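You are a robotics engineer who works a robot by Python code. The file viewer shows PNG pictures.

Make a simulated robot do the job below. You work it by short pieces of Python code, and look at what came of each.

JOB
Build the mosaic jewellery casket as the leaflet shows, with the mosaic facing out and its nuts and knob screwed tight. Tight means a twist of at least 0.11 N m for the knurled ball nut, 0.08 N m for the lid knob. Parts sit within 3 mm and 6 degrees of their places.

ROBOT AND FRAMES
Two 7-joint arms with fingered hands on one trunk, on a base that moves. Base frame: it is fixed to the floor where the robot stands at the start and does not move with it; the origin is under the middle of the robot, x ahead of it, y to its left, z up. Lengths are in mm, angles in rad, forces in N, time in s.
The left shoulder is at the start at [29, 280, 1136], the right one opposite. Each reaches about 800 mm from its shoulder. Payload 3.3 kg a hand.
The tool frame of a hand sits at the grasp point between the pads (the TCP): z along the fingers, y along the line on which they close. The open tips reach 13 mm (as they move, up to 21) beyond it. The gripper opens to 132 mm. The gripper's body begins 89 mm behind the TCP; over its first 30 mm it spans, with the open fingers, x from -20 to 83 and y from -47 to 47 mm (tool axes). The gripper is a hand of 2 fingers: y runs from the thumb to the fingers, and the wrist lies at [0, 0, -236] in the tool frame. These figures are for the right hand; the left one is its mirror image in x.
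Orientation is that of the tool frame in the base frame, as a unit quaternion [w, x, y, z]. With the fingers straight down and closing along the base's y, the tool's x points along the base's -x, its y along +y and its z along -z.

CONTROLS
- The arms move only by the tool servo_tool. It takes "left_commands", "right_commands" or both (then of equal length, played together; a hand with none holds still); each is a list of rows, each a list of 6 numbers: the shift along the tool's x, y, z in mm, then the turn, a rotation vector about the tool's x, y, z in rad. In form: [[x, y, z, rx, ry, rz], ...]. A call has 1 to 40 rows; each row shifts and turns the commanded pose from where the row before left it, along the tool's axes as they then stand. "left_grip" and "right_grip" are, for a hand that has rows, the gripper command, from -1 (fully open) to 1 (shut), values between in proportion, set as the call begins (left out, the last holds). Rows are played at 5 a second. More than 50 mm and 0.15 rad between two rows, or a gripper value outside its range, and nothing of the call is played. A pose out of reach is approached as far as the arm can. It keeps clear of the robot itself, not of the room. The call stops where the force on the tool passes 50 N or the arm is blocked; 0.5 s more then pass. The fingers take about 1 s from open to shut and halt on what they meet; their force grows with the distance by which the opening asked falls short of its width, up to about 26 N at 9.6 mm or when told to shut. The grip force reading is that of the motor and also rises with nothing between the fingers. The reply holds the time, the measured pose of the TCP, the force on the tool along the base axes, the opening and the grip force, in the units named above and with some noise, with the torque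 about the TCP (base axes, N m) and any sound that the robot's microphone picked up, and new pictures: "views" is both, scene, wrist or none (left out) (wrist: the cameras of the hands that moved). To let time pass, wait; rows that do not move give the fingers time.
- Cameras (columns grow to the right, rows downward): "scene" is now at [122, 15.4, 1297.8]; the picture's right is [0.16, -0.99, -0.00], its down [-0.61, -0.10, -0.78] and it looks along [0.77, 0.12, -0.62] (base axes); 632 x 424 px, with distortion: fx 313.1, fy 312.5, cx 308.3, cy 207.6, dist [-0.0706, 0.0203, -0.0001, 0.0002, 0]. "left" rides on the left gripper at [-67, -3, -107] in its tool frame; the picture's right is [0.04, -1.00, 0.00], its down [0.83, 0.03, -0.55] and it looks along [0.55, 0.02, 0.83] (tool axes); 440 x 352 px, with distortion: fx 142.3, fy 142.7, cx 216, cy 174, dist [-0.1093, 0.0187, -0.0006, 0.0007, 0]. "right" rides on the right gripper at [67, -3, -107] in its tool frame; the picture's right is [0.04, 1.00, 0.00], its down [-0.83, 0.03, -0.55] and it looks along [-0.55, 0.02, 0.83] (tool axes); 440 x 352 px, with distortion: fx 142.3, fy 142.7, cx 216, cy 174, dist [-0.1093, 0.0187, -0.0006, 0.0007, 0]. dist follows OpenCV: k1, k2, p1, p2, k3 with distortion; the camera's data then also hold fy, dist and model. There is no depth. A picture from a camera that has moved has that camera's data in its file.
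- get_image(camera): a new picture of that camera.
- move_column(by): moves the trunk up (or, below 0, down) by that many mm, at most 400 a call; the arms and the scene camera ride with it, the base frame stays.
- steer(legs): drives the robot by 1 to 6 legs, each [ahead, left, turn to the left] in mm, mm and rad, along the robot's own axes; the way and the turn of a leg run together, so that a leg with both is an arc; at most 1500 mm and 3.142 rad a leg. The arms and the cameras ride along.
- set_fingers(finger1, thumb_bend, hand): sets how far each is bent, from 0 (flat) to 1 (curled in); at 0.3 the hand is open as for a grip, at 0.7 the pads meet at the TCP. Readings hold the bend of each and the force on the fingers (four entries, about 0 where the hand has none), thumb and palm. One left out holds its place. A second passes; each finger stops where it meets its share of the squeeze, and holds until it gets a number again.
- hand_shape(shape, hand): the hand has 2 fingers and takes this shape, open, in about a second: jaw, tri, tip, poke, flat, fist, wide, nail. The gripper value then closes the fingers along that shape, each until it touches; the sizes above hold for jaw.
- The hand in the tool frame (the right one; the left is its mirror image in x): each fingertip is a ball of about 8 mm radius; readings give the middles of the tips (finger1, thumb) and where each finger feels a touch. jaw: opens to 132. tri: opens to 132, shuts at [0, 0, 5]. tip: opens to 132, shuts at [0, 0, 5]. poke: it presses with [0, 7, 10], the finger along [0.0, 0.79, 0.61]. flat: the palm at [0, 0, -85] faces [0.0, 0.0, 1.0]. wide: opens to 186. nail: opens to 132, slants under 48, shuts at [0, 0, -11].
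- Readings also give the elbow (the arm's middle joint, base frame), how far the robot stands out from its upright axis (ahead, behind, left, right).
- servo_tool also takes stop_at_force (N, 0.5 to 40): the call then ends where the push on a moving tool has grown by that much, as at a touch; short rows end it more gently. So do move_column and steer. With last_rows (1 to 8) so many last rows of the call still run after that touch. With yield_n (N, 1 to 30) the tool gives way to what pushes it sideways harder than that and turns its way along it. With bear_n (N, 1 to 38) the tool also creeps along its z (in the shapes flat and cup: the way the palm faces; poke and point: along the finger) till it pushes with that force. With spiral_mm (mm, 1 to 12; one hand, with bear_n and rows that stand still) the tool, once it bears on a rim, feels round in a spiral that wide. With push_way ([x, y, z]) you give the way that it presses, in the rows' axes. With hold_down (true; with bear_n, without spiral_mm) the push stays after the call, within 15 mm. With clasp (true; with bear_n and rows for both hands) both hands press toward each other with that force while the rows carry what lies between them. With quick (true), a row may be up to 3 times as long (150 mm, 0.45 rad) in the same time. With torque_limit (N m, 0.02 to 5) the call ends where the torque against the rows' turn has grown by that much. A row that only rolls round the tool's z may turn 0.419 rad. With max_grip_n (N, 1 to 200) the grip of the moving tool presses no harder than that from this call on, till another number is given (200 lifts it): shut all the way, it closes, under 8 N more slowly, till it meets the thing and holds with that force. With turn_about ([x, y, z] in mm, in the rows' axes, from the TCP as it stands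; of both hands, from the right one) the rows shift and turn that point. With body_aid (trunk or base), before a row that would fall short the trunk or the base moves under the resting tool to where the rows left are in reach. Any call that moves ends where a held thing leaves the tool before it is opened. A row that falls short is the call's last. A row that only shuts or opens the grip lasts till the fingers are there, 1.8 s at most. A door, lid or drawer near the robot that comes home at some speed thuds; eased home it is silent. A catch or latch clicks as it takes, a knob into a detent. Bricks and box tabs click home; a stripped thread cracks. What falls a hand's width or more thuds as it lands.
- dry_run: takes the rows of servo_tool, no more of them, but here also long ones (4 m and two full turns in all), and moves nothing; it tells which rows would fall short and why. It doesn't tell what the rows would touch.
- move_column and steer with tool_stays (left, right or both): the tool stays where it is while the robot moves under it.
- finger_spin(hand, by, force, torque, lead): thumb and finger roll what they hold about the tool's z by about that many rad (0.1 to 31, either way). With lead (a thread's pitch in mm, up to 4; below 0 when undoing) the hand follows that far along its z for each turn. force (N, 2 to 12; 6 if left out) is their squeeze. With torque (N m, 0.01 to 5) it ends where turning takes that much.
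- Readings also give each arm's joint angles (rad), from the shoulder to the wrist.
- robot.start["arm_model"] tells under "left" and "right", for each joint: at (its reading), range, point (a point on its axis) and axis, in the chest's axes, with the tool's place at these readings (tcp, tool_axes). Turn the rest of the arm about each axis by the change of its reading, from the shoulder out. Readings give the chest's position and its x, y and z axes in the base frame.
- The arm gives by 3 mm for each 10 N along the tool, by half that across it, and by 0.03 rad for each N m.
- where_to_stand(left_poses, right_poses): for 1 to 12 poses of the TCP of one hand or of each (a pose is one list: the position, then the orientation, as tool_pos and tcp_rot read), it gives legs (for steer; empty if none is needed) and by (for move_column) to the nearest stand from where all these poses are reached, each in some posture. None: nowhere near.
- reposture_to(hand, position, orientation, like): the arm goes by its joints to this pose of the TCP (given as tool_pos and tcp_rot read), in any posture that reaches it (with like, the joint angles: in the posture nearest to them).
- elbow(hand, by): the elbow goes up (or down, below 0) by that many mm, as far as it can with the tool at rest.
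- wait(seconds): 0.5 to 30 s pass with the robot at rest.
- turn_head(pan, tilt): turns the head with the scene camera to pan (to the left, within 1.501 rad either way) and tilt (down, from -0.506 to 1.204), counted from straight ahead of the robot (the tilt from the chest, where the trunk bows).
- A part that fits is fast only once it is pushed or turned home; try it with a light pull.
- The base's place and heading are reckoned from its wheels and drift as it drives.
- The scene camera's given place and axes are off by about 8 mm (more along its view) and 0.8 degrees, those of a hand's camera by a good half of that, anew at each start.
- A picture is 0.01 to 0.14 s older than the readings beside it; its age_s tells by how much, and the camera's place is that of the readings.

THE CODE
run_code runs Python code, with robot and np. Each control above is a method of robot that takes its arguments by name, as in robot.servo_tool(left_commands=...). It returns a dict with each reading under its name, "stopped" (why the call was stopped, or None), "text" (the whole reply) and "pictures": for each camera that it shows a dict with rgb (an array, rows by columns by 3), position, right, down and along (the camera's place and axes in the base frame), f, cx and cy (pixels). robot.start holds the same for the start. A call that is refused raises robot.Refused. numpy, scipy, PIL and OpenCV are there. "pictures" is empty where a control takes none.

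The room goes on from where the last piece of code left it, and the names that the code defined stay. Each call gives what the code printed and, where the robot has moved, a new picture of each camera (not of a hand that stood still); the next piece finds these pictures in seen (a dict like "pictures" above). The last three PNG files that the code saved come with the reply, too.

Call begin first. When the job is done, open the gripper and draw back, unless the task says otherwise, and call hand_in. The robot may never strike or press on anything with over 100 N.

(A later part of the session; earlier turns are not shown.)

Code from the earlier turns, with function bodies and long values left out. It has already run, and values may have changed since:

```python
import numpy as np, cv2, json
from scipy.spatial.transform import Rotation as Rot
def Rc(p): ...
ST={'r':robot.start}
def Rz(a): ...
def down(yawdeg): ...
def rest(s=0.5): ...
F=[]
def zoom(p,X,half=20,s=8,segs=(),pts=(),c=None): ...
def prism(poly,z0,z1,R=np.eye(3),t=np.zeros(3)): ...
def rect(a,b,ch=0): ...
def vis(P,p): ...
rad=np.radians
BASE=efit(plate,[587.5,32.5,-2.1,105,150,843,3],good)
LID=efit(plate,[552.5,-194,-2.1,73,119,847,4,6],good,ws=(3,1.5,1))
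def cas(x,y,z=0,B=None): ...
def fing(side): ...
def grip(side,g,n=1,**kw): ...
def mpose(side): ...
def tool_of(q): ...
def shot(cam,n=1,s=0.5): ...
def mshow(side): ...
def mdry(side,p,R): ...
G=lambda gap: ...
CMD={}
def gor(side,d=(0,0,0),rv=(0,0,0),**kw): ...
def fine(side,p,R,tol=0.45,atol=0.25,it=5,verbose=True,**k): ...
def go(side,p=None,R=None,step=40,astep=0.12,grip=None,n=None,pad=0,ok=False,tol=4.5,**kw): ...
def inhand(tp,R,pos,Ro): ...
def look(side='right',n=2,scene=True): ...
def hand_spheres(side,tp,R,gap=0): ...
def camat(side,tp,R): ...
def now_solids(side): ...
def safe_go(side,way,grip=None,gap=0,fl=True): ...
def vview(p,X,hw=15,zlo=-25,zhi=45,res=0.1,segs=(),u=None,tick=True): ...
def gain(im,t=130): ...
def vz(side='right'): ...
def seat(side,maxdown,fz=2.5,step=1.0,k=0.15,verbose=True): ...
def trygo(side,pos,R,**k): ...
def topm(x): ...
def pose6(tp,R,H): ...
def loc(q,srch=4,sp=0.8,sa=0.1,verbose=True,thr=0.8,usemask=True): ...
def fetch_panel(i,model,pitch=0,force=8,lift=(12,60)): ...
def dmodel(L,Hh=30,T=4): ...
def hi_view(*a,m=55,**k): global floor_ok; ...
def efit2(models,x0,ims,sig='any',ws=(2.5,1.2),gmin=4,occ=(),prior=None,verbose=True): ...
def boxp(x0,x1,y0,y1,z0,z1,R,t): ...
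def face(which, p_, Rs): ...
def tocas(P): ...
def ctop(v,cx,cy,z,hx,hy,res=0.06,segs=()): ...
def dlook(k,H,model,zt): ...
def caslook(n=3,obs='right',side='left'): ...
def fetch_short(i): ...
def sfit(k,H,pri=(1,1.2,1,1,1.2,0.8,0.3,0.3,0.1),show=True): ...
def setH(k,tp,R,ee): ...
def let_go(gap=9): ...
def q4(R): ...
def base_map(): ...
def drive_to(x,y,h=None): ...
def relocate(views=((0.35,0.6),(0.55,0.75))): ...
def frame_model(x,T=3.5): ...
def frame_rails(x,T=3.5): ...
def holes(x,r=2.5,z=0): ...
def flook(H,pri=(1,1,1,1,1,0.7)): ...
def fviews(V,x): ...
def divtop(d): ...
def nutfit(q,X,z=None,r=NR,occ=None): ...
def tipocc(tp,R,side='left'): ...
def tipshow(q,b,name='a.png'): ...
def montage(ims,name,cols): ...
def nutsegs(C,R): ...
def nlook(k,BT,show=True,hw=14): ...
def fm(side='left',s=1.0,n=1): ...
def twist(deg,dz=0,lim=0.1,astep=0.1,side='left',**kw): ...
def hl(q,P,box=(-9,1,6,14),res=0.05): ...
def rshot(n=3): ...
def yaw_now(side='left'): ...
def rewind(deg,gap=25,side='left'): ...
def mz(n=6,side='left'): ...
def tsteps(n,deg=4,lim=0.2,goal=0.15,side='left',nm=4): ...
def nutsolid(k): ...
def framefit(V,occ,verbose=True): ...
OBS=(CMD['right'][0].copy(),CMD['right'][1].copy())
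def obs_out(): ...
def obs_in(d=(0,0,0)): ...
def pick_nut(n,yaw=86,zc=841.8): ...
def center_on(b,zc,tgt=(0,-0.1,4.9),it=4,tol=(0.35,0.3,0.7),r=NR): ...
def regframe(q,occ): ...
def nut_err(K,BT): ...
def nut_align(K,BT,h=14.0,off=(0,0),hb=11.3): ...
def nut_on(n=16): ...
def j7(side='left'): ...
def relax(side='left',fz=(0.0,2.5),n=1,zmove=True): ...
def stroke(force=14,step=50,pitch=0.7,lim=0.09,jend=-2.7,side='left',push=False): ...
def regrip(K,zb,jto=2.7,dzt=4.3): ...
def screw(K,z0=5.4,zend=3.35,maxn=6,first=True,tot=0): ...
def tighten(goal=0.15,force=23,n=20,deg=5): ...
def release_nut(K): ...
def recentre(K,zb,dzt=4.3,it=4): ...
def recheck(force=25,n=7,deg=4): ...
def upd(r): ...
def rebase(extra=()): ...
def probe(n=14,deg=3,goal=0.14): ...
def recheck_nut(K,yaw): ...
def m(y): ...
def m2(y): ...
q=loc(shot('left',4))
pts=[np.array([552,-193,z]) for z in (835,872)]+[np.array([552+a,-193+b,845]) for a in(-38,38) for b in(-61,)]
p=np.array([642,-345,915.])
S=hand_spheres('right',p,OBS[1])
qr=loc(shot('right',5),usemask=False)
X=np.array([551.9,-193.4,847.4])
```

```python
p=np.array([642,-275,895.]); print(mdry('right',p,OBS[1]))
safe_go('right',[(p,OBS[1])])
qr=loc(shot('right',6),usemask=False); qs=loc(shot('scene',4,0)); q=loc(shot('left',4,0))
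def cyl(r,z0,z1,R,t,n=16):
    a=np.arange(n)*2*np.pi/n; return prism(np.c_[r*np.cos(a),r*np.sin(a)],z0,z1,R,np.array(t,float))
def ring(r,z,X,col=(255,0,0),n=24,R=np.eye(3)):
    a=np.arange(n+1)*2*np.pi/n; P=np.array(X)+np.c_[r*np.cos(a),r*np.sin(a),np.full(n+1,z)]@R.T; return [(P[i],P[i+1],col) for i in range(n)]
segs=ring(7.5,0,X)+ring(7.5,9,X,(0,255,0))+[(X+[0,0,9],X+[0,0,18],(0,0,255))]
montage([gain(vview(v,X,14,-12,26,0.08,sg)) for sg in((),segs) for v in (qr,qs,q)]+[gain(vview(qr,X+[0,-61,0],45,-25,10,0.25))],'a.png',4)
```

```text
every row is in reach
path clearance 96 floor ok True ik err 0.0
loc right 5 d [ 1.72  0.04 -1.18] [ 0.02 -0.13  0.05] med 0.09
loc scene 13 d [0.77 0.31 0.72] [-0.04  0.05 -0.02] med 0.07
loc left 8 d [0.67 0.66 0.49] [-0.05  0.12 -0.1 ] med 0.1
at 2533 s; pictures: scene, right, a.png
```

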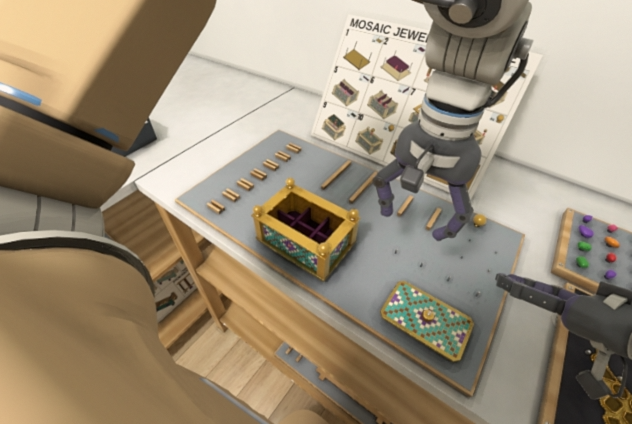

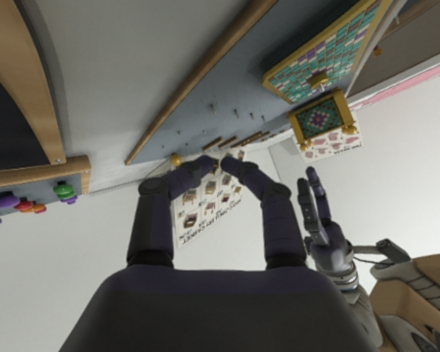

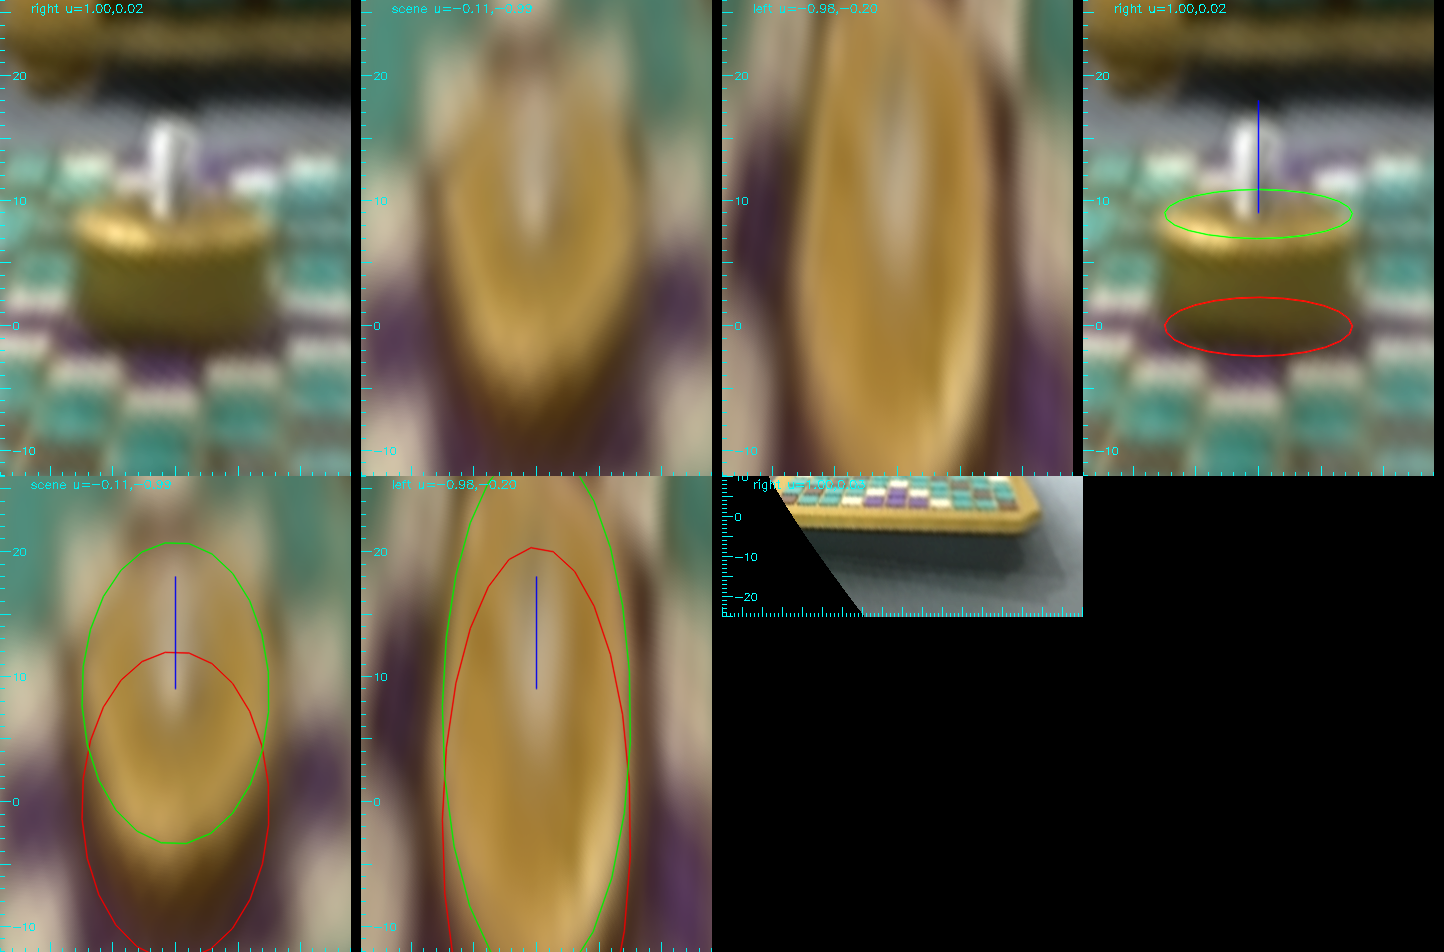

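```python
trygo('left',[552,-180,930],down(88),step=20)
r=upd(robot.hand_shape(shape='nail',hand='left')); print(r['left_fingertips'],r['left_finger_gap'])
ims=[]
for g in (40,26,16):
    grip('left',G(g)); rest(); print(g,ST['r']['left_fingertips'],ST['r']['left_finger_gap'],ST['r']['left_bend'])
    qr=loc(shot('right',4),usemask=False,verbose=False); tp,R=vz('left'); print(tp)
    ims.append(gain(vview(qr,tp,45,-25,45,0.15)))
montage(ims,'a.png',3)
```

```text
[[-0.1, 72.5, 6.0], [-0.3, -73.1, 4.8]] 125.3
40 [[0.2, 28.9, -10.7], [0.8, -27.4, -12.2]] 40.3 [0.62, 0.46]
code15:17: RuntimeWarning: overflow encountered in cast
  P=P.reshape(-1,3); uv=proj(p,P).reshape(len(b),len(a),2).astype(np.float32)
[ 552.4  -180.03  932.19]
26 [[0.1, 21.1, -10.7], [0.8, -22.0, -11.8]] 25.8 [0.67, 0.51]
[ 552.41 -180.02  932.25]
16 [[0.0, 15.4, -10.4], [0.1, -17.8, -10.7]] 16.2 [0.71, 0.55]
[ 552.43 -180.01  932.24]
at 2547 s; pictures: scene, left, a.png
```

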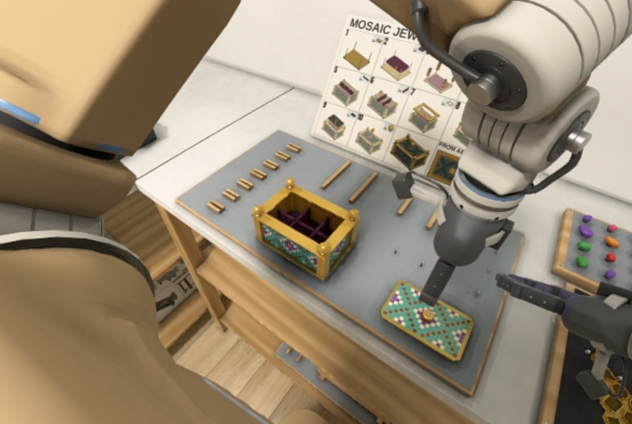

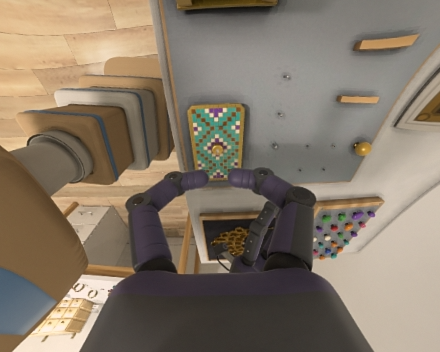

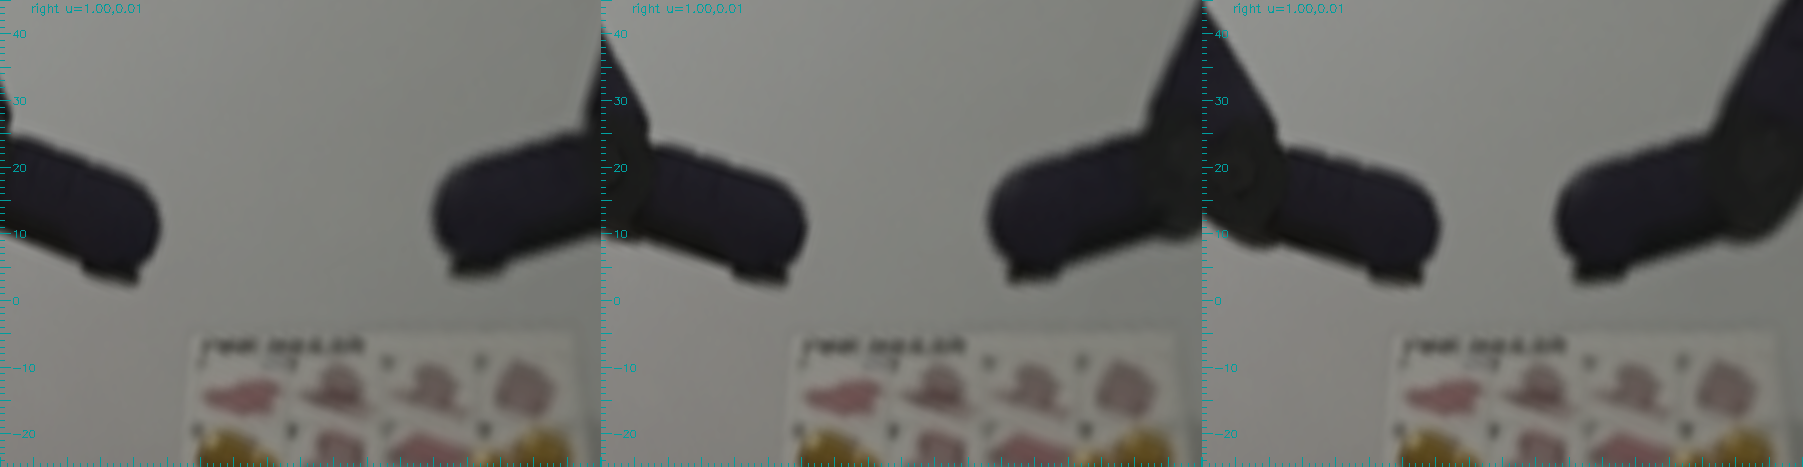

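```python
r=upd(robot.hand_shape(shape='tip',hand='left'))
ims=[]
for g in (76,26,16):
    grip('left',G(g)); rest(); print(g,ST['r']['left_fingertips'],ST['r']['left_finger_gap'],ST['r']['left_bend'])
    qr=loc(shot('right',4),usemask=False,verbose=False); tp,R=vz('left'); print(tp)
    ims.append(gain(vview(qr,tp+R@[0,35*(g>50),0],30,-25,25,0.1)))
montage(ims,'a.png',3)
```

```text
76 [[0.0, 46.2, 5.4], [0.1, -46.0, 5.1]] 76.8 [0.47, 0.47]
[ 552.41 -180.05  932.17]
26 [[0.1, 20.5, 5.3], [-0.5, -22.7, 4.9]] 26.5 [0.62, 0.62]
[ 552.4  -180.08  932.02]
16 [[-0.5, 16.4, 4.7], [0.0, -15.7, 5.9]] 15.1 [0.65, 0.66]
[ 552.4  -180.09  931.96]
at 2557 s; pictures: scene, a.png
```

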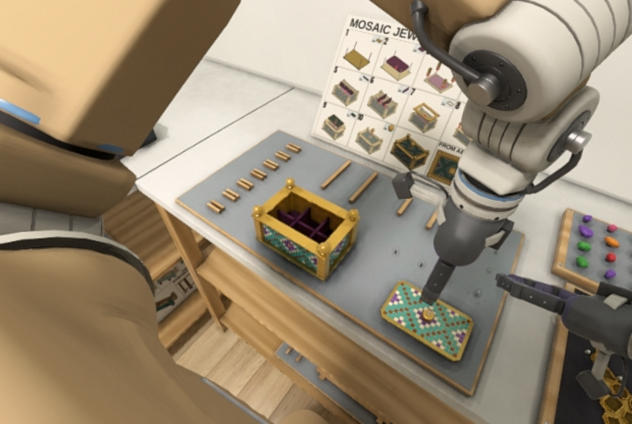

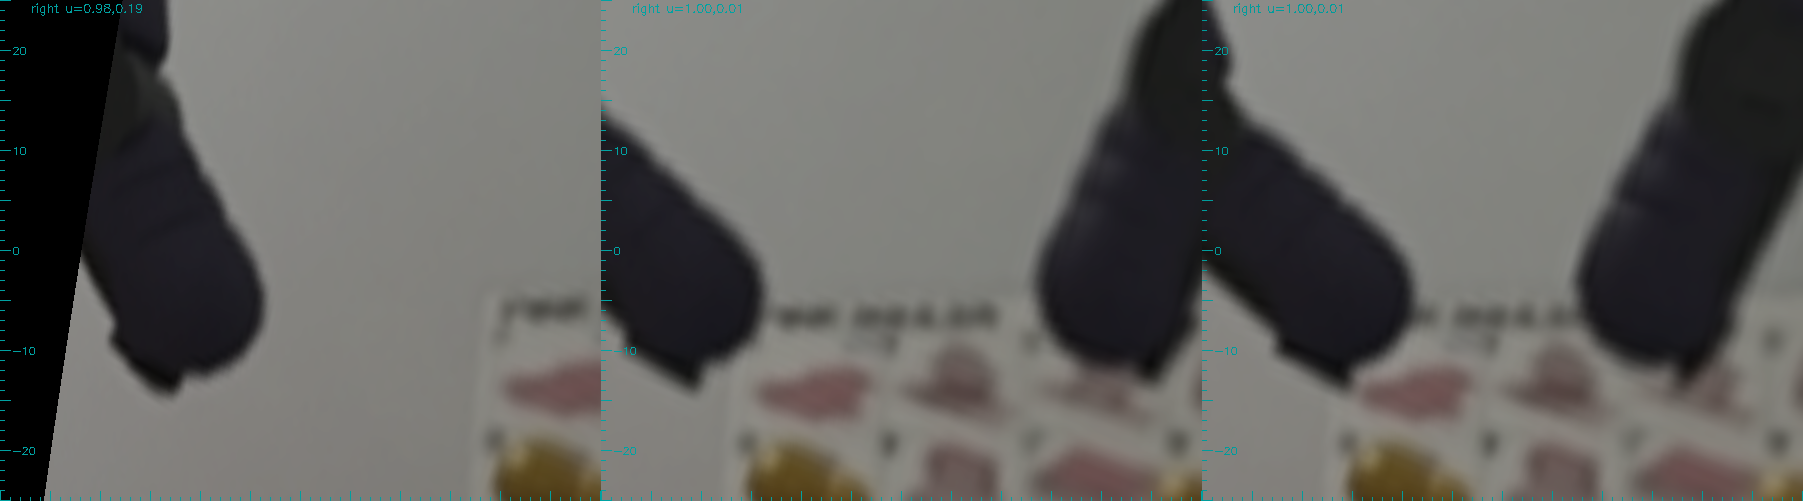

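```python
r=upd(robot.hand_shape(shape='nail',hand='left'))
grip('left',G(28)); rest()
CMD['left']=vz('left')
XL=np.array([551.9,-193.4,847.4]); RL=down(88)
trygo('left',XL+[0,0,30],RL,step=12)
q=fine('left',XL+[0,0,12],RL)
go('left',XL+[0,0,5],RL,step=2.5,stop_at_force=3)
def lidlook(show=True):
    q=loc(shot('left',3),verbose=False); qr=loc(shot('right',4,0),usemask=False,verbose=False); tp,R=tool_of(q)
    T=[tp+R@np.array(t) for t in ST['r']['left_fingertips']]
    print('tcp-lid',tp-XL,'tips',[t-XL for t in T],'F',ST['r']['left_force'])
    if show: montage([gain(vview(qr,XL,34,-10,34,0.09)),gain(zoom(q,XL+[0,0,8],(40,30),9,ring(8,8.3,XL),pts=T))],'a.png',2)
    return q,qr,tp,R
q,qr,tp,R=lidlook()
```

```text
fine left err [-0.04  0.43  0.41] [ 0.11 -0.06  0.06] it 2
tcp-lid [0.06 0.68 4.68] tips [array([-22.23,   1.44,  14.98]), array([22.32, -0.73, 15.98])] F [-0.3, 0.5, 1.2]
at 2567 s; pictures: scene, left, a.png
```

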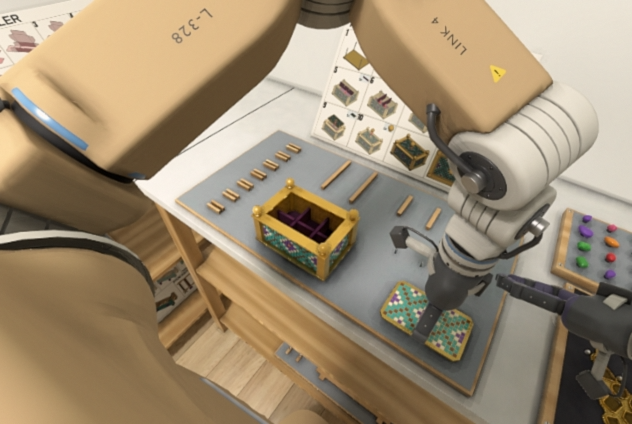

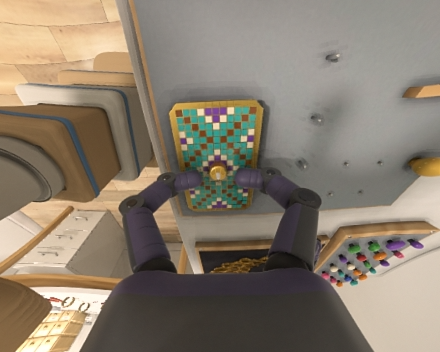

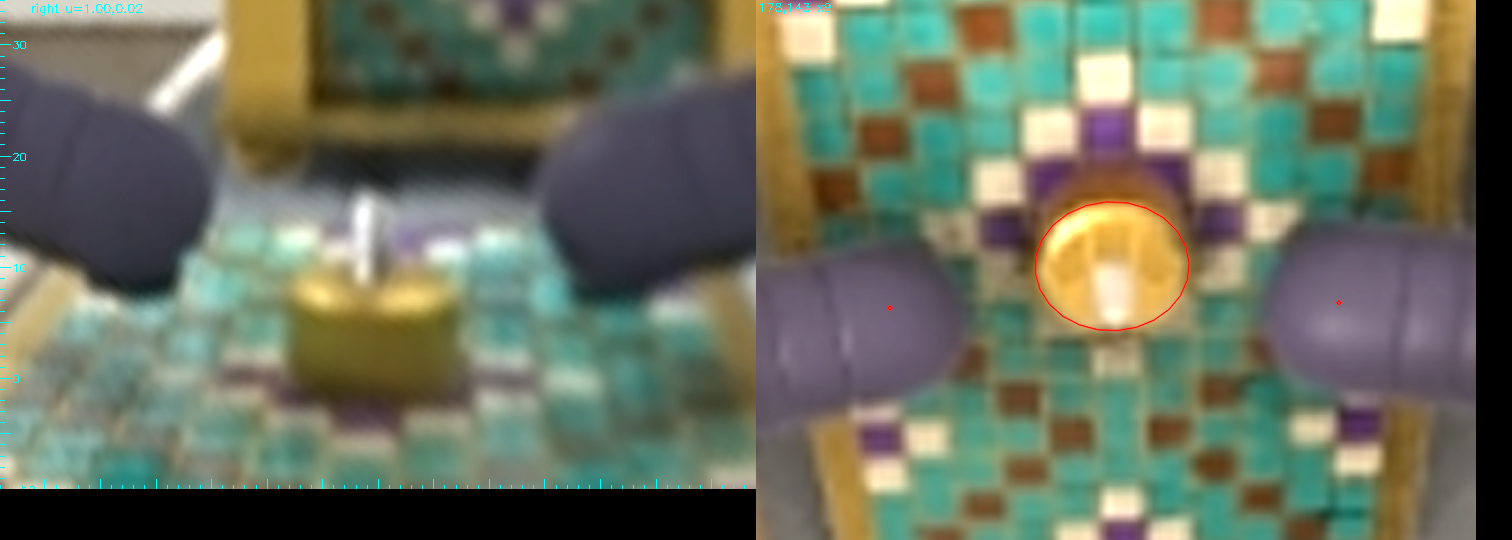

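```python
gor('left',[0,-0.6,1]); gor('left',[0,0,-5.5],step=1.5,stop_at_force=3)
z,f=seat('left',5,fz=1.8,step=0.6)
q,qr,tp,R=lidlook(); fing('left')
```

```text
seat: went 5.4 F [-0.1 -1.  -0.3] gap 29.9
tcp-lid [ 0.05  0.73 -3.63] tips [array([-22.23,   1.48,   6.69]), array([22.32, -0.66,  7.65])] F [0.8, -0.3, -0.7]
nail 29.9 [[0.0, 22.3, -10.3], [0.6, -22.3, -11.3]] [0.67, 0.51] 0.1 [0.0, 0.1, 0.0, 0.1, 0.1, 0.1]
at 2579 s; pictures: scene, left, a.png
```

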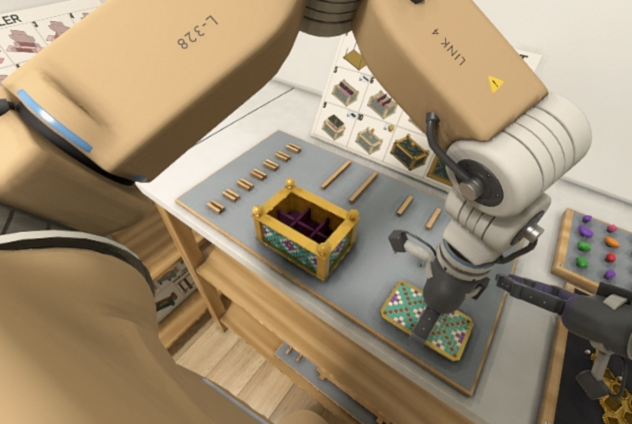

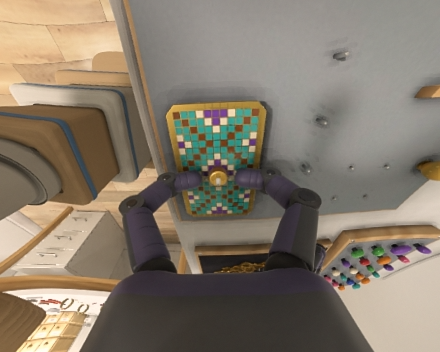

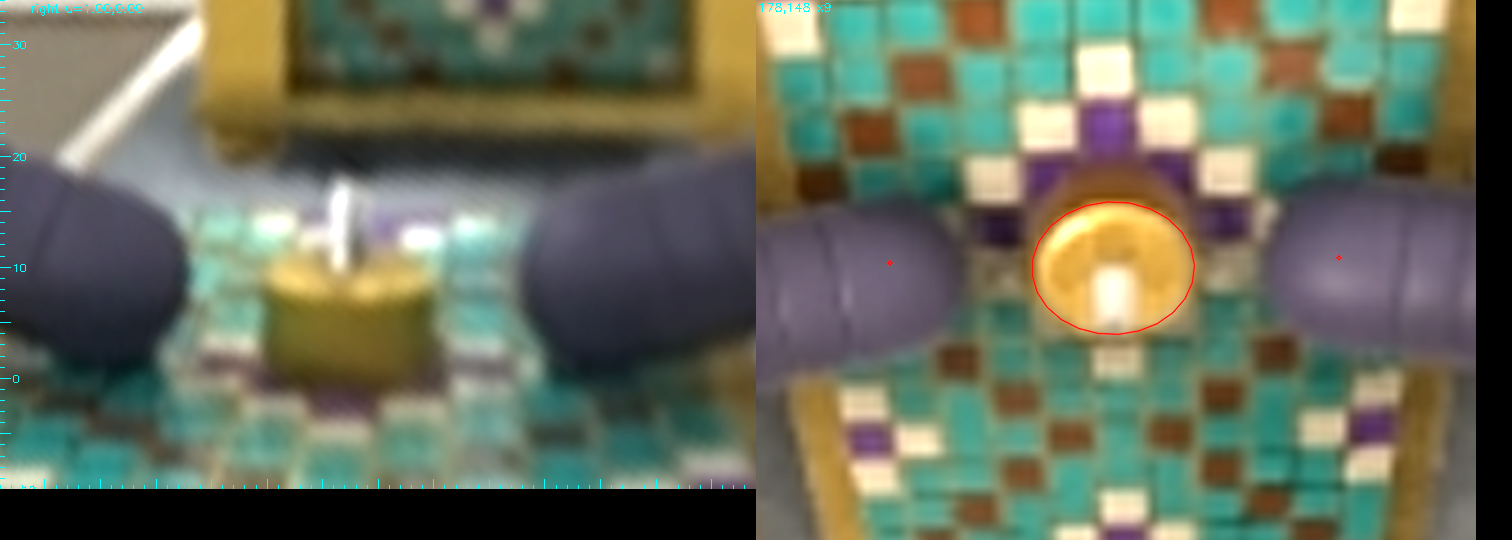

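```python
gor('left',[0,-0.8,3]); gor('left',[0,0,-3],step=1.5,stop_at_force=3)
z,f=seat('left',3.5,fz=1.8,step=0.5)
q,qr,tp,R=lidlook(); fing('left')
```

```text
seat: went 1.0 F [0.4 0.  3.9] gap 28.0
tcp-lid [ 0.06 -0.18 -4.07] tips [array([-22.21,   0.6 ,   6.25]), array([23.57, -0.83,  7.4 ])] F [-0.5, 0.5, 4.1]
nail 28.1 [[0.0, 22.3, -10.3], [-0.2, -23.5, -11.5]] [0.67, 0.51] 0.1 [2.5, 0.0, 0.0, 0.0, 1.0, 0.0]
at 2584 s; pictures: scene, a.png
```

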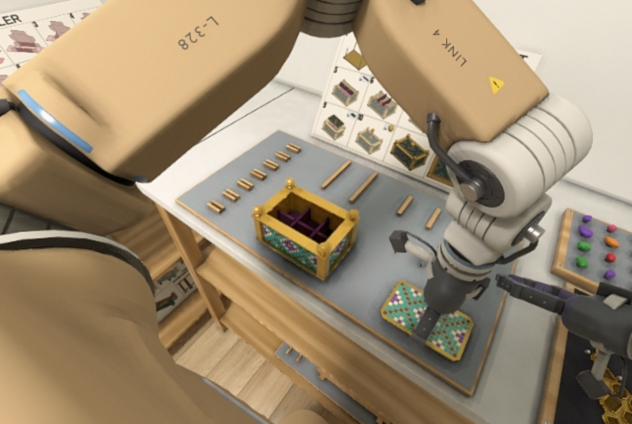

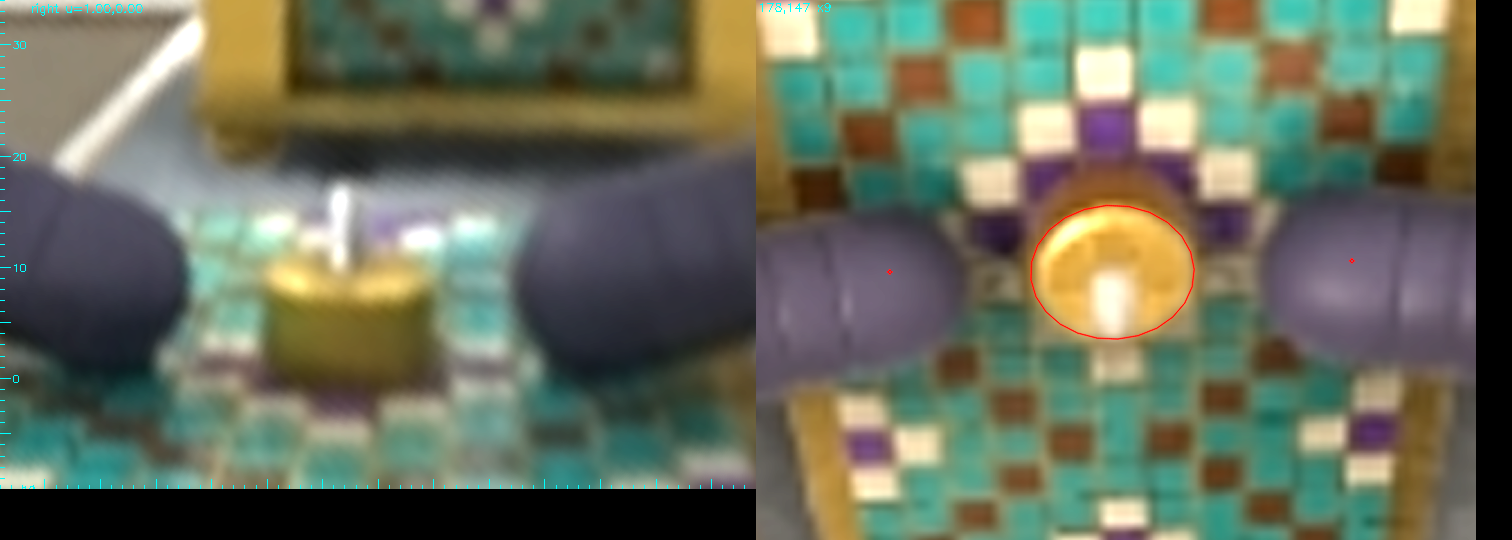

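```python
gor('left',[0,0,0.3])
grip('left',1,max_grip_n=6); rest(); mshow('left'); fing('left')
qa=shot('right',4); la=shot('left',4,0)
grip('left',1,max_grip_n=10); rest(); mshow('left'); fing('left')
qb=shot('right',4); lb=shot('left',4,0)
gor('left',[0,0,4],step=1); rest(); mshow('left'); fing('left'); print(mz(8))
qc=shot('right',4); lc=shot('left',4,0)
rest(10); fing('left')
qd=shot('right',4); ld=shot('left',4,0)
montage([gain(vview(v,XL,24,-10,30,0.1)) for v in(qa,qb,qc,qd)]+[gain(zoom(v,XL,(40,40),6,c=(218,176))) for v in(la,lb,lc,ld)],'a.png',4)
```

```text
t=2585.3 left p=[ 551.43 -192.28  842.8 ] ypr=[87.95  0.    0.  ] F=[-0.4, 0.2, 1.6] M=[-0.02, -0.03, 0.01] gap=15.2 gf=5.9 stop=None
nail 15.2 [[-0.3, 12.2, -11.7], [0.5, -15.8, -12.9]] [0.72, 0.55] 5.9 [3.4, 0.0, 0.0, 0.0, 2.6, 0.1]
t=2586.9 left p=[ 551.53 -192.28  843.1 ] ypr=[87.95  0.    0.  ] F=[0.6, -0.7, 2.5] M=[0.01, -0.02, -0.02] gap=12.6 gf=10.5 stop=None
nail 12.6 [[0.8, 11.5, -12.4], [0.0, -14.6, -11.7]] [0.73, 0.55] 10.5 [9.1, 0.0, 0.1, 0.1, 9.6, 0.0]
t=2589.0 left p=[ 551.23 -194.28  846.6 ] ypr=[88.11  0.    0.  ] F=[-0.7, -1.0, -1.4] M=[0.02, 0.0, 0.03] gap=11.5 gf=10.2 stop=None
nail 11.5 [[0.3, 11.6, -10.8], [0.0, -14.6, -11.7]] [0.73, 0.56] 10.2 [7.9, 0.1, 0.1, 0.1, 7.9, 0.0]
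(array([-0.01,  0.  , -0.  ]), array([-0.1, -0. , -1.5]))
nail 10.9 [[0.5, 11.8, -11.0], [0.0, -14.6, -11.7]] [0.73, 0.56] 10.4 [7.5, 0.1, 0.0, 0.0, 7.5, 0.0]
at 2604 s; pictures: scene, left, a.png
```

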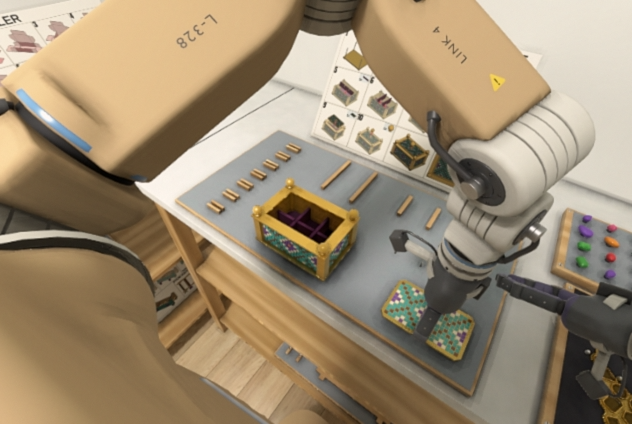

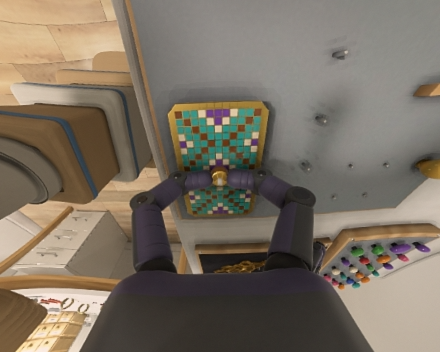

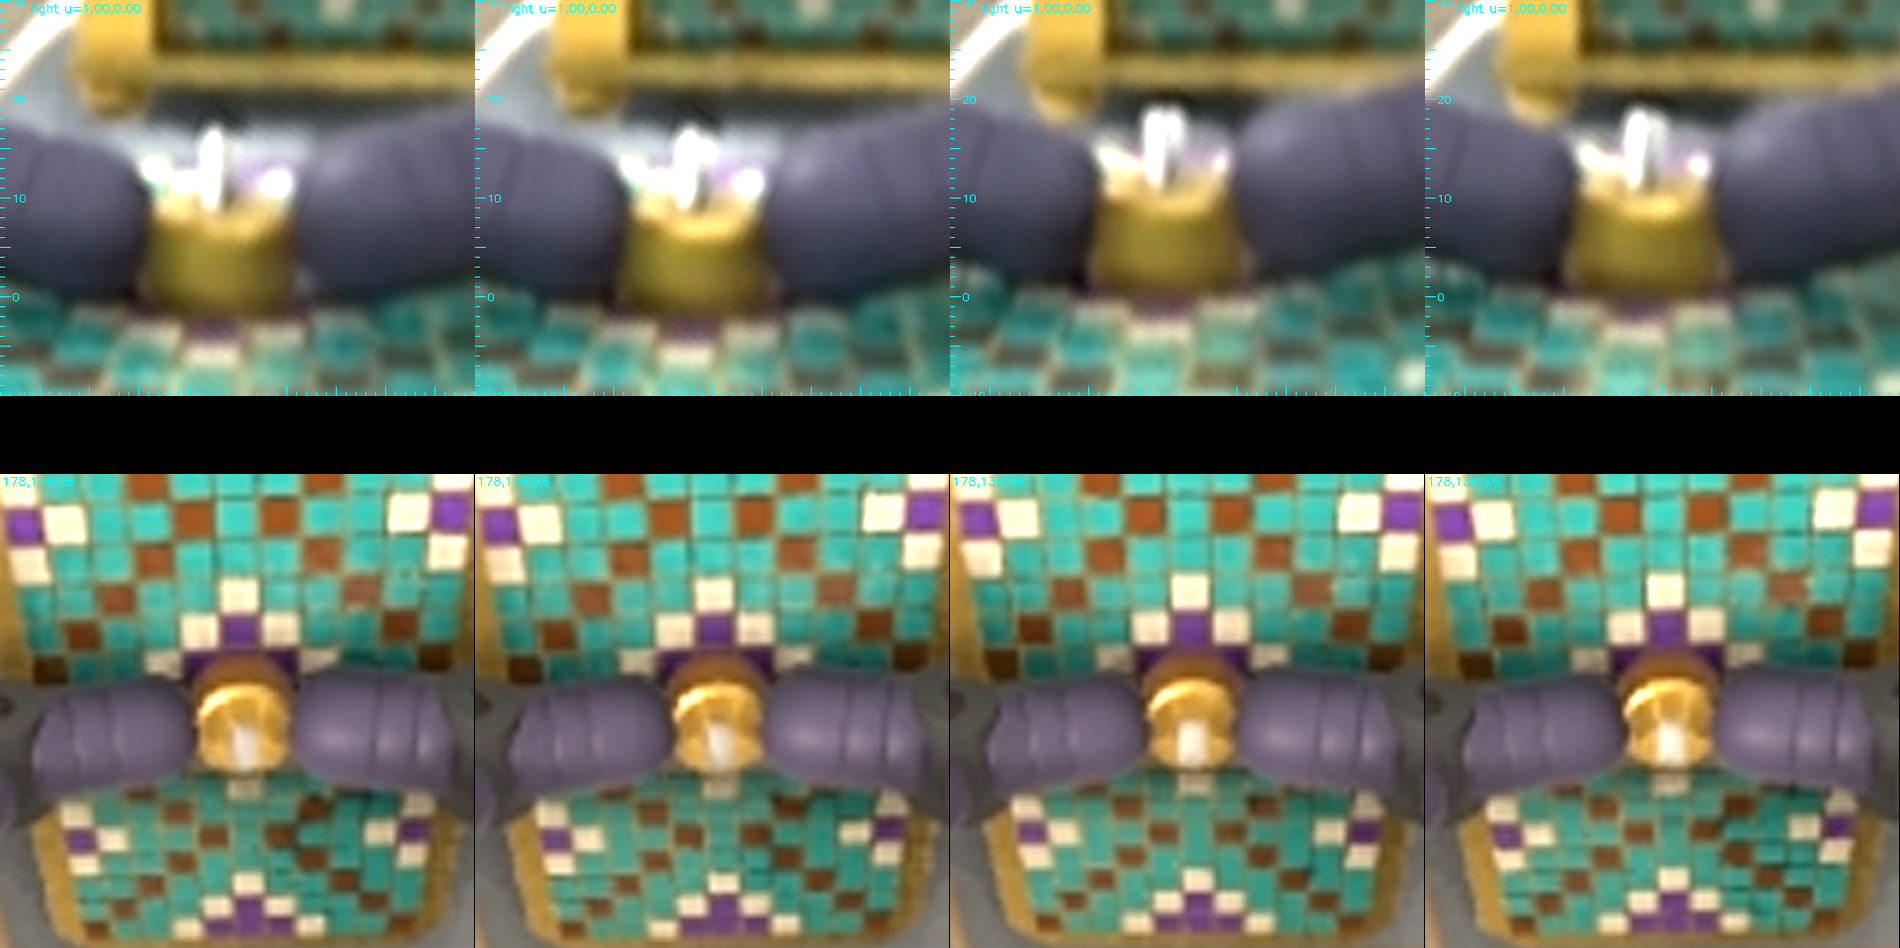

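```python
for f in F:
    if f['name'].startswith('lid'): f['on']=False
def flow(a,b,boxes):
    A=cv2.cvtColor(a['rgb'],cv2.COLOR_RGB2GRAY); B=cv2.cvtColor(b['rgb'],cv2.COLOR_RGB2GRAY)
    P=np.array(boxes,np.float32).reshape(-1,1,2); Q,st,er=cv2.calcOpticalFlowPyrLK(A,B,P,None,winSize=(15,15),maxLevel=1,criteria=(3,50,0.001))
    return (Q-P).reshape(-1,2)
PT=[(190,120),(250,118),(218,140),(200,203),(238,203),(219,178)]
rest(20); le=shot('left',4,0); qe=shot('right',4,0); fing('left')
np.set_printoptions(precision=2,suppress=True)
print('grip->lift',flow(lb,lc,PT).tolist()); print('10s',np.round(flow(lc,ld,PT),2).tolist()); print('+20s',np.round(flow(ld,le,PT),2).tolist())
montage([gain(vview(v,XL,20,-6,26,0.06)) for v in(qc,qe)],'a.png',2)
```

```text
nail 10.5 [[0.5, 13.8, -10.7], [0.0, -14.6, -11.7]] [0.73, 0.56] 9.5 [8.4, 0.1, 0.0, 0.0, 8.5, 0.0]
grip->lift [[0.634918212890625, -0.6723556518554688], [0.36846923828125, 0.08641815185546875], [0.310821533203125, -0.4423370361328125], [0.0458526611328125, -1.092987060546875], [0.0089874267578125, -0.03070068359375], [-0.2126617431640625, -0.4996337890625]]
10s [[0.05999999865889549, 0.14000000059604645], [-0.1599999964237213, -0.28999999165534973], [0.1599999964237213, -0.20000000298023224], [-0.12999999523162842, 0.3499999940395355], [-0.1899999976158142, -0.6899999976158142], [0.49000000953674316, -0.14000000059604645]]
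+20s [[-0.1899999976158142, -0.20999999344348907], [-0.029999999329447746, 0.1599999964237213], [-0.36000001430511475, 0.029999999329447746], [-0.2800000011920929, -0.4399999976158142], [-0.3799999952316284, 0.25], [-0.5400000214576721, -0.1599999964237213]]
at 2624 s; pictures: scene, a.png
```

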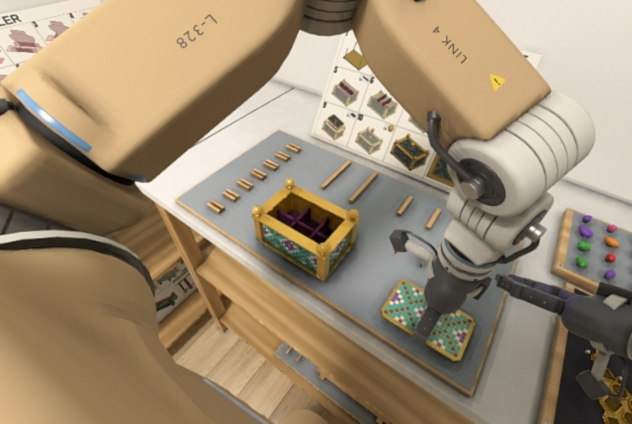

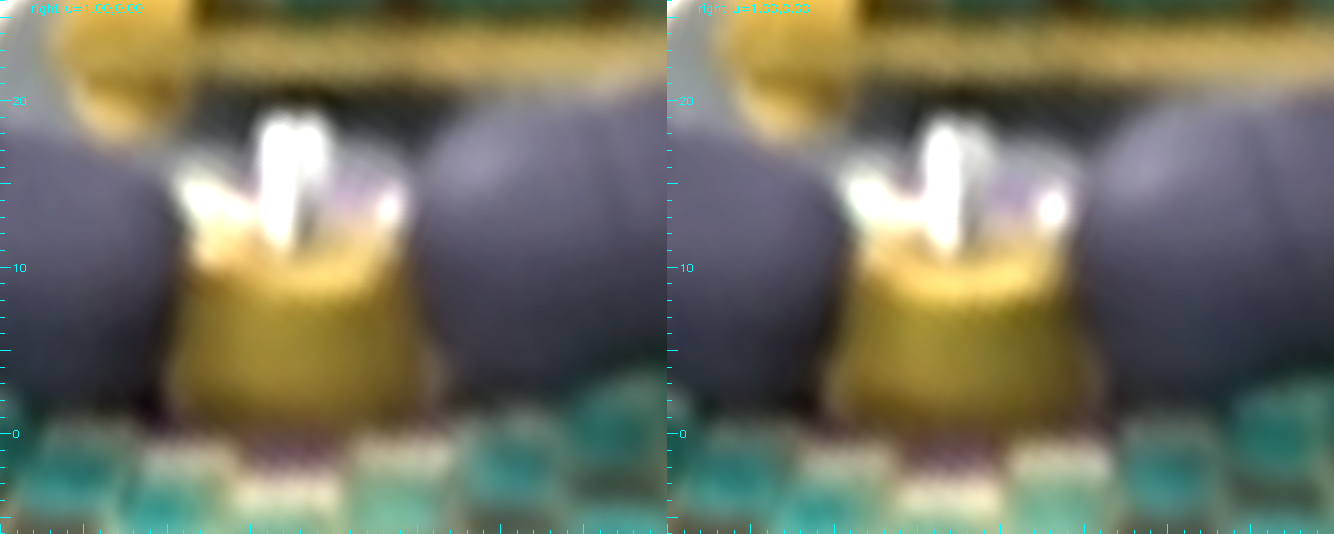

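```python
gor('left',[0,0,12],step=2)
gor('left',[0,0,38],step=4); rest(); fing('left')
lf=shot('left',4,0); print(np.round(flow(le,lf,PT),2).tolist())
qf=shot('right',5,0)
tp,R=tool_of(lf); print(tp)
c=tp+[0,0,3]
montage([gain(vview(qf,c+[0,-61,0],45,-25,25,0.1)),gain(zoom(qf,c,(100,80),5))],'a.png',2)
```

```text
nail 10.5 [[0.5, 13.8, -10.7], [0.0, -14.6, -11.7]] [0.73, 0.56] 10.2 [8.4, 0.0, 0.0, 0.0, 8.4, 0.0]
[[0.09000000357627869, -0.15000000596046448], [-0.03999999910593033, 0.019999999552965164], [0.10000000149011612, -0.09000000357627869], [0.05000000074505806, -0.10000000149011612], [-0.10999999940395355, 0.05999999865889549], [0.03999999910593033, -0.05000000074505806]]
[ 550.57 -196.02  896.41]
at 2628 s; pictures: scene, left, a.png
```

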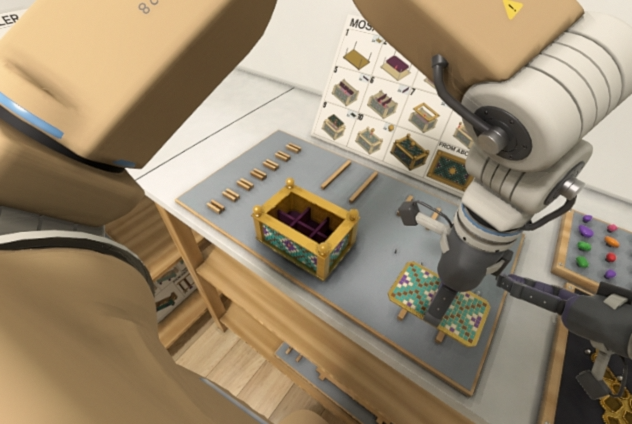

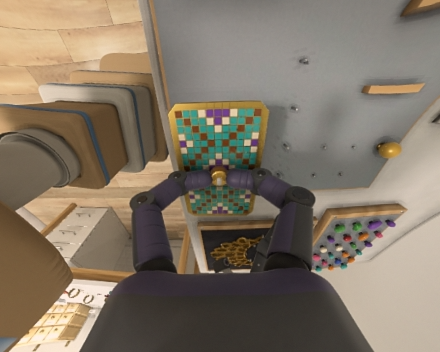

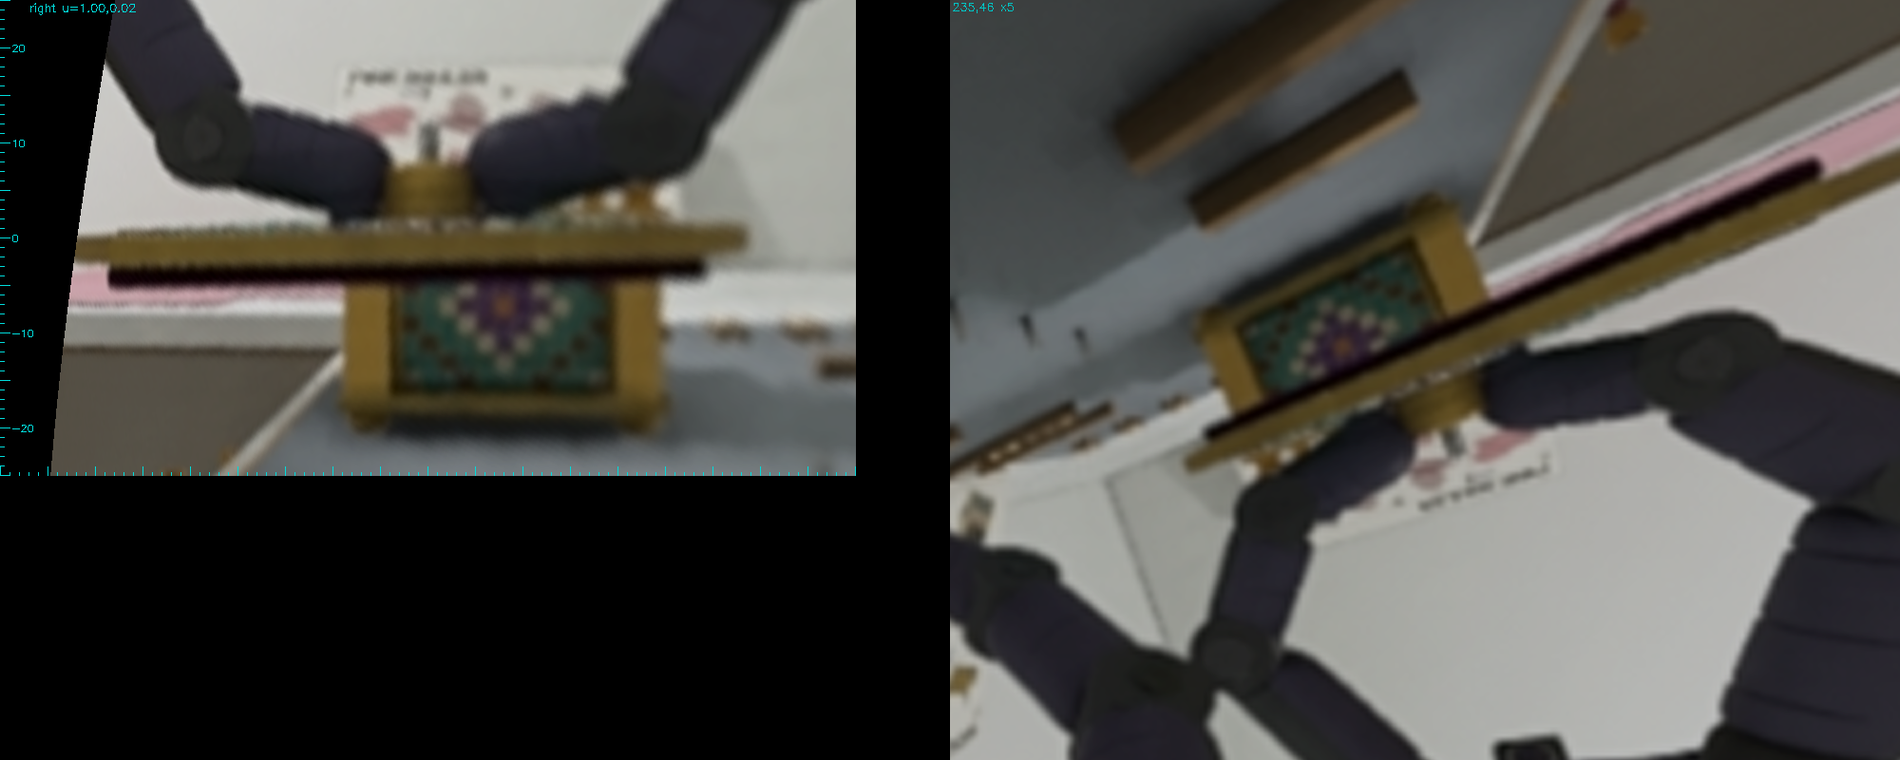

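```python
RL0=Rz(rad(LID[2]))
def tcam(q,Rt,t):
    q2=dict(q); q2['position']=Rt@q['position']+t
    for k in('right','down','along'): q2[k]=Rt@np.array(q[k])
    return q2
def lidpose(q,pos,Ro,verbose=False,sp=3,sa=1.5):
    st=[f['on'] for f in F]
    for f in F: f['on']=f['name'].startswith('lid')
    try:
        Rt=RL0@Ro.T; t=XL-Rt@pos; q1=tcam(q,Rt,t); q2=loc(q1,srch=4,sp=sp,sa=sa,verbose=verbose,usemask=False)
    finally:
        for f,s in zip(F,st): f['on']=s
    Rt2=Rc(q2).T@Rc(q); t2=q2['position']-Rt2@q['position']
    return Rt2.T@(XL-t2),Rt2.T@RL0
for f in F:
    if f['name'].startswith('lid'): print(f['name'],f['X']-XL,f['h'],f['res'])
tp,R=tool_of(lf); pos,Ro=lidpose(lf,tp+[0,0,3.3],Rz(rad(-2)),True); HL=inhand(tp,R,pos,Ro); print(HL[0],pose6(tp,R,HL))
gor('left',[0,0,52],step=5)
c=cas(0,0); trygo('left',[c[0],c[1],CMD['left'][0][2]],CMD['left'][1],step=7); rest(); fing('left')
lg=shot('left',4,0); print(np.round(flow(le,lg,PT),2).tolist())
```

```text
lid0 [20.76 41.78  0.08] 12 0.4
lid1 [ 18.34 -42.11   0.14] 12 0.4
lid2 [-16.81  42.74   0.04] 12 0.4
lid3 [-20.29 -41.31  -0.03] 12 0.4
lid4 [ 1.07 36.53  0.13] 12 0.4
lid5 [ -1.42 -38.11   0.01] 12 0.4
lid6 [25.28 -0.77  0.14] 12 0.4
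loc left 5 d [ 0.07  0.64 -0.94] [-0.11  0.91  0.47] med 0.07
[ 0.37 -1.07 -4.05] [ 551.64 -196.43  900.46    0.14   -0.9    -2.47]
nail 10.4 [[-0.6, 11.9, -11.2], [0.2, -15.0, -12.0]] [0.73, 0.56] 9.8 [8.6, 0.1, 0.0, 0.0, 8.6, 0.1]
[[0.5899999737739563, -0.75], [0.5600000023841858, -0.2199999988079071], [0.550000011920929, -0.3199999928474426], [0.4099999964237213, 0.49000000953674316], [4.539999961853027, -39.720001220703125], [0.3499999940395355, 0.5099999904632568]]
at 2640 s; pictures: scene, left
```

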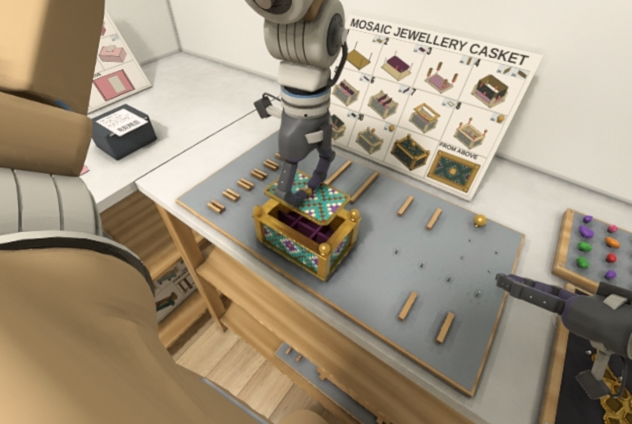

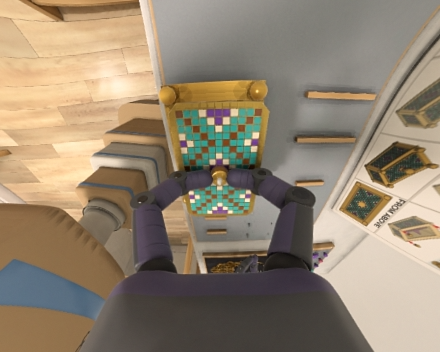

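```python
safe_go('right',[([650,-230,945],OBS[1]),(OBS[0]+[-5,0,-12],OBS[1])])
def lidsolid(pos,Ro,m=0.8): return prism(rect(38+m,61+m,7),-6,0.8,Ro,pos)
def lidmodel(pos,Ro): return [prism(rect(38,61.05,7.18),-3,0,Ro,pos),boxp(-32.8,32.8,-55.7,55.7,-5.8,-3,Ro,pos)]
def lid_err(show=True,held=True,guess=None):
    global HL
    q,qs,tp,R,occ=look('left',3)
    pos,Ro=(tp+R@HL[0],R@HL[1]) if guess is None else guess
    pos,Ro=lidpose(q,pos,Ro,sp=1.5,sa=1); HL=inhand(tp,R,pos,Ro)
    q2,e_=regframe(q,occ+[lidsolid(pos,Ro)]); t2,R2=tool_of(q2); pos,Ro=t2+R2@HL[0],R2@HL[1]
    Rb=Rz(rad(BASE[2])); e=np.r_[tocas(pos)-[0,0,62.5],Rot.from_matrix(Rb.T@Ro).as_euler('xyz',degrees=True)]
    qs2,es_=regframe(qs,occ+[lidsolid(pos,Ro)])
    print('lid err',e,'reg',e_[:3],'scene reg',es_[:3],'in hand',HL[0],'F',ST['r']['left_force'])
    qr=shot('right',4,0); V=[q2,qs2,qr]
    if show:
        Ms=lidmodel(pos,Ro)+[boxp(-51.9,51.9,-74.8,74.8,-3,0,Rb,cas(0,0,59.5))]
        montage([gain(zoom(v,pos+[0,0,-5],h,s,[sg for m_ in Ms for sg in vis(m_,v)])) for v,h,s in zip(V,((70,70),(62,55),(75,60)),(5,6,5))],'a.png',3)
    return e,V
e,V=lid_err()
```

```text
path clearance 132 floor ok True ik err 0.2
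lid err [ 3.55  0.83 45.48  0.17 -0.41 -0.74] reg [ 0.08 -0.9  -0.07] scene reg [-1.18 -1.06  0.09] in hand [ 0.22 -1.34 -4.16] F [0.1, 0.0, -1.4]
at 2643 s; pictures: scene, right, a.png
```

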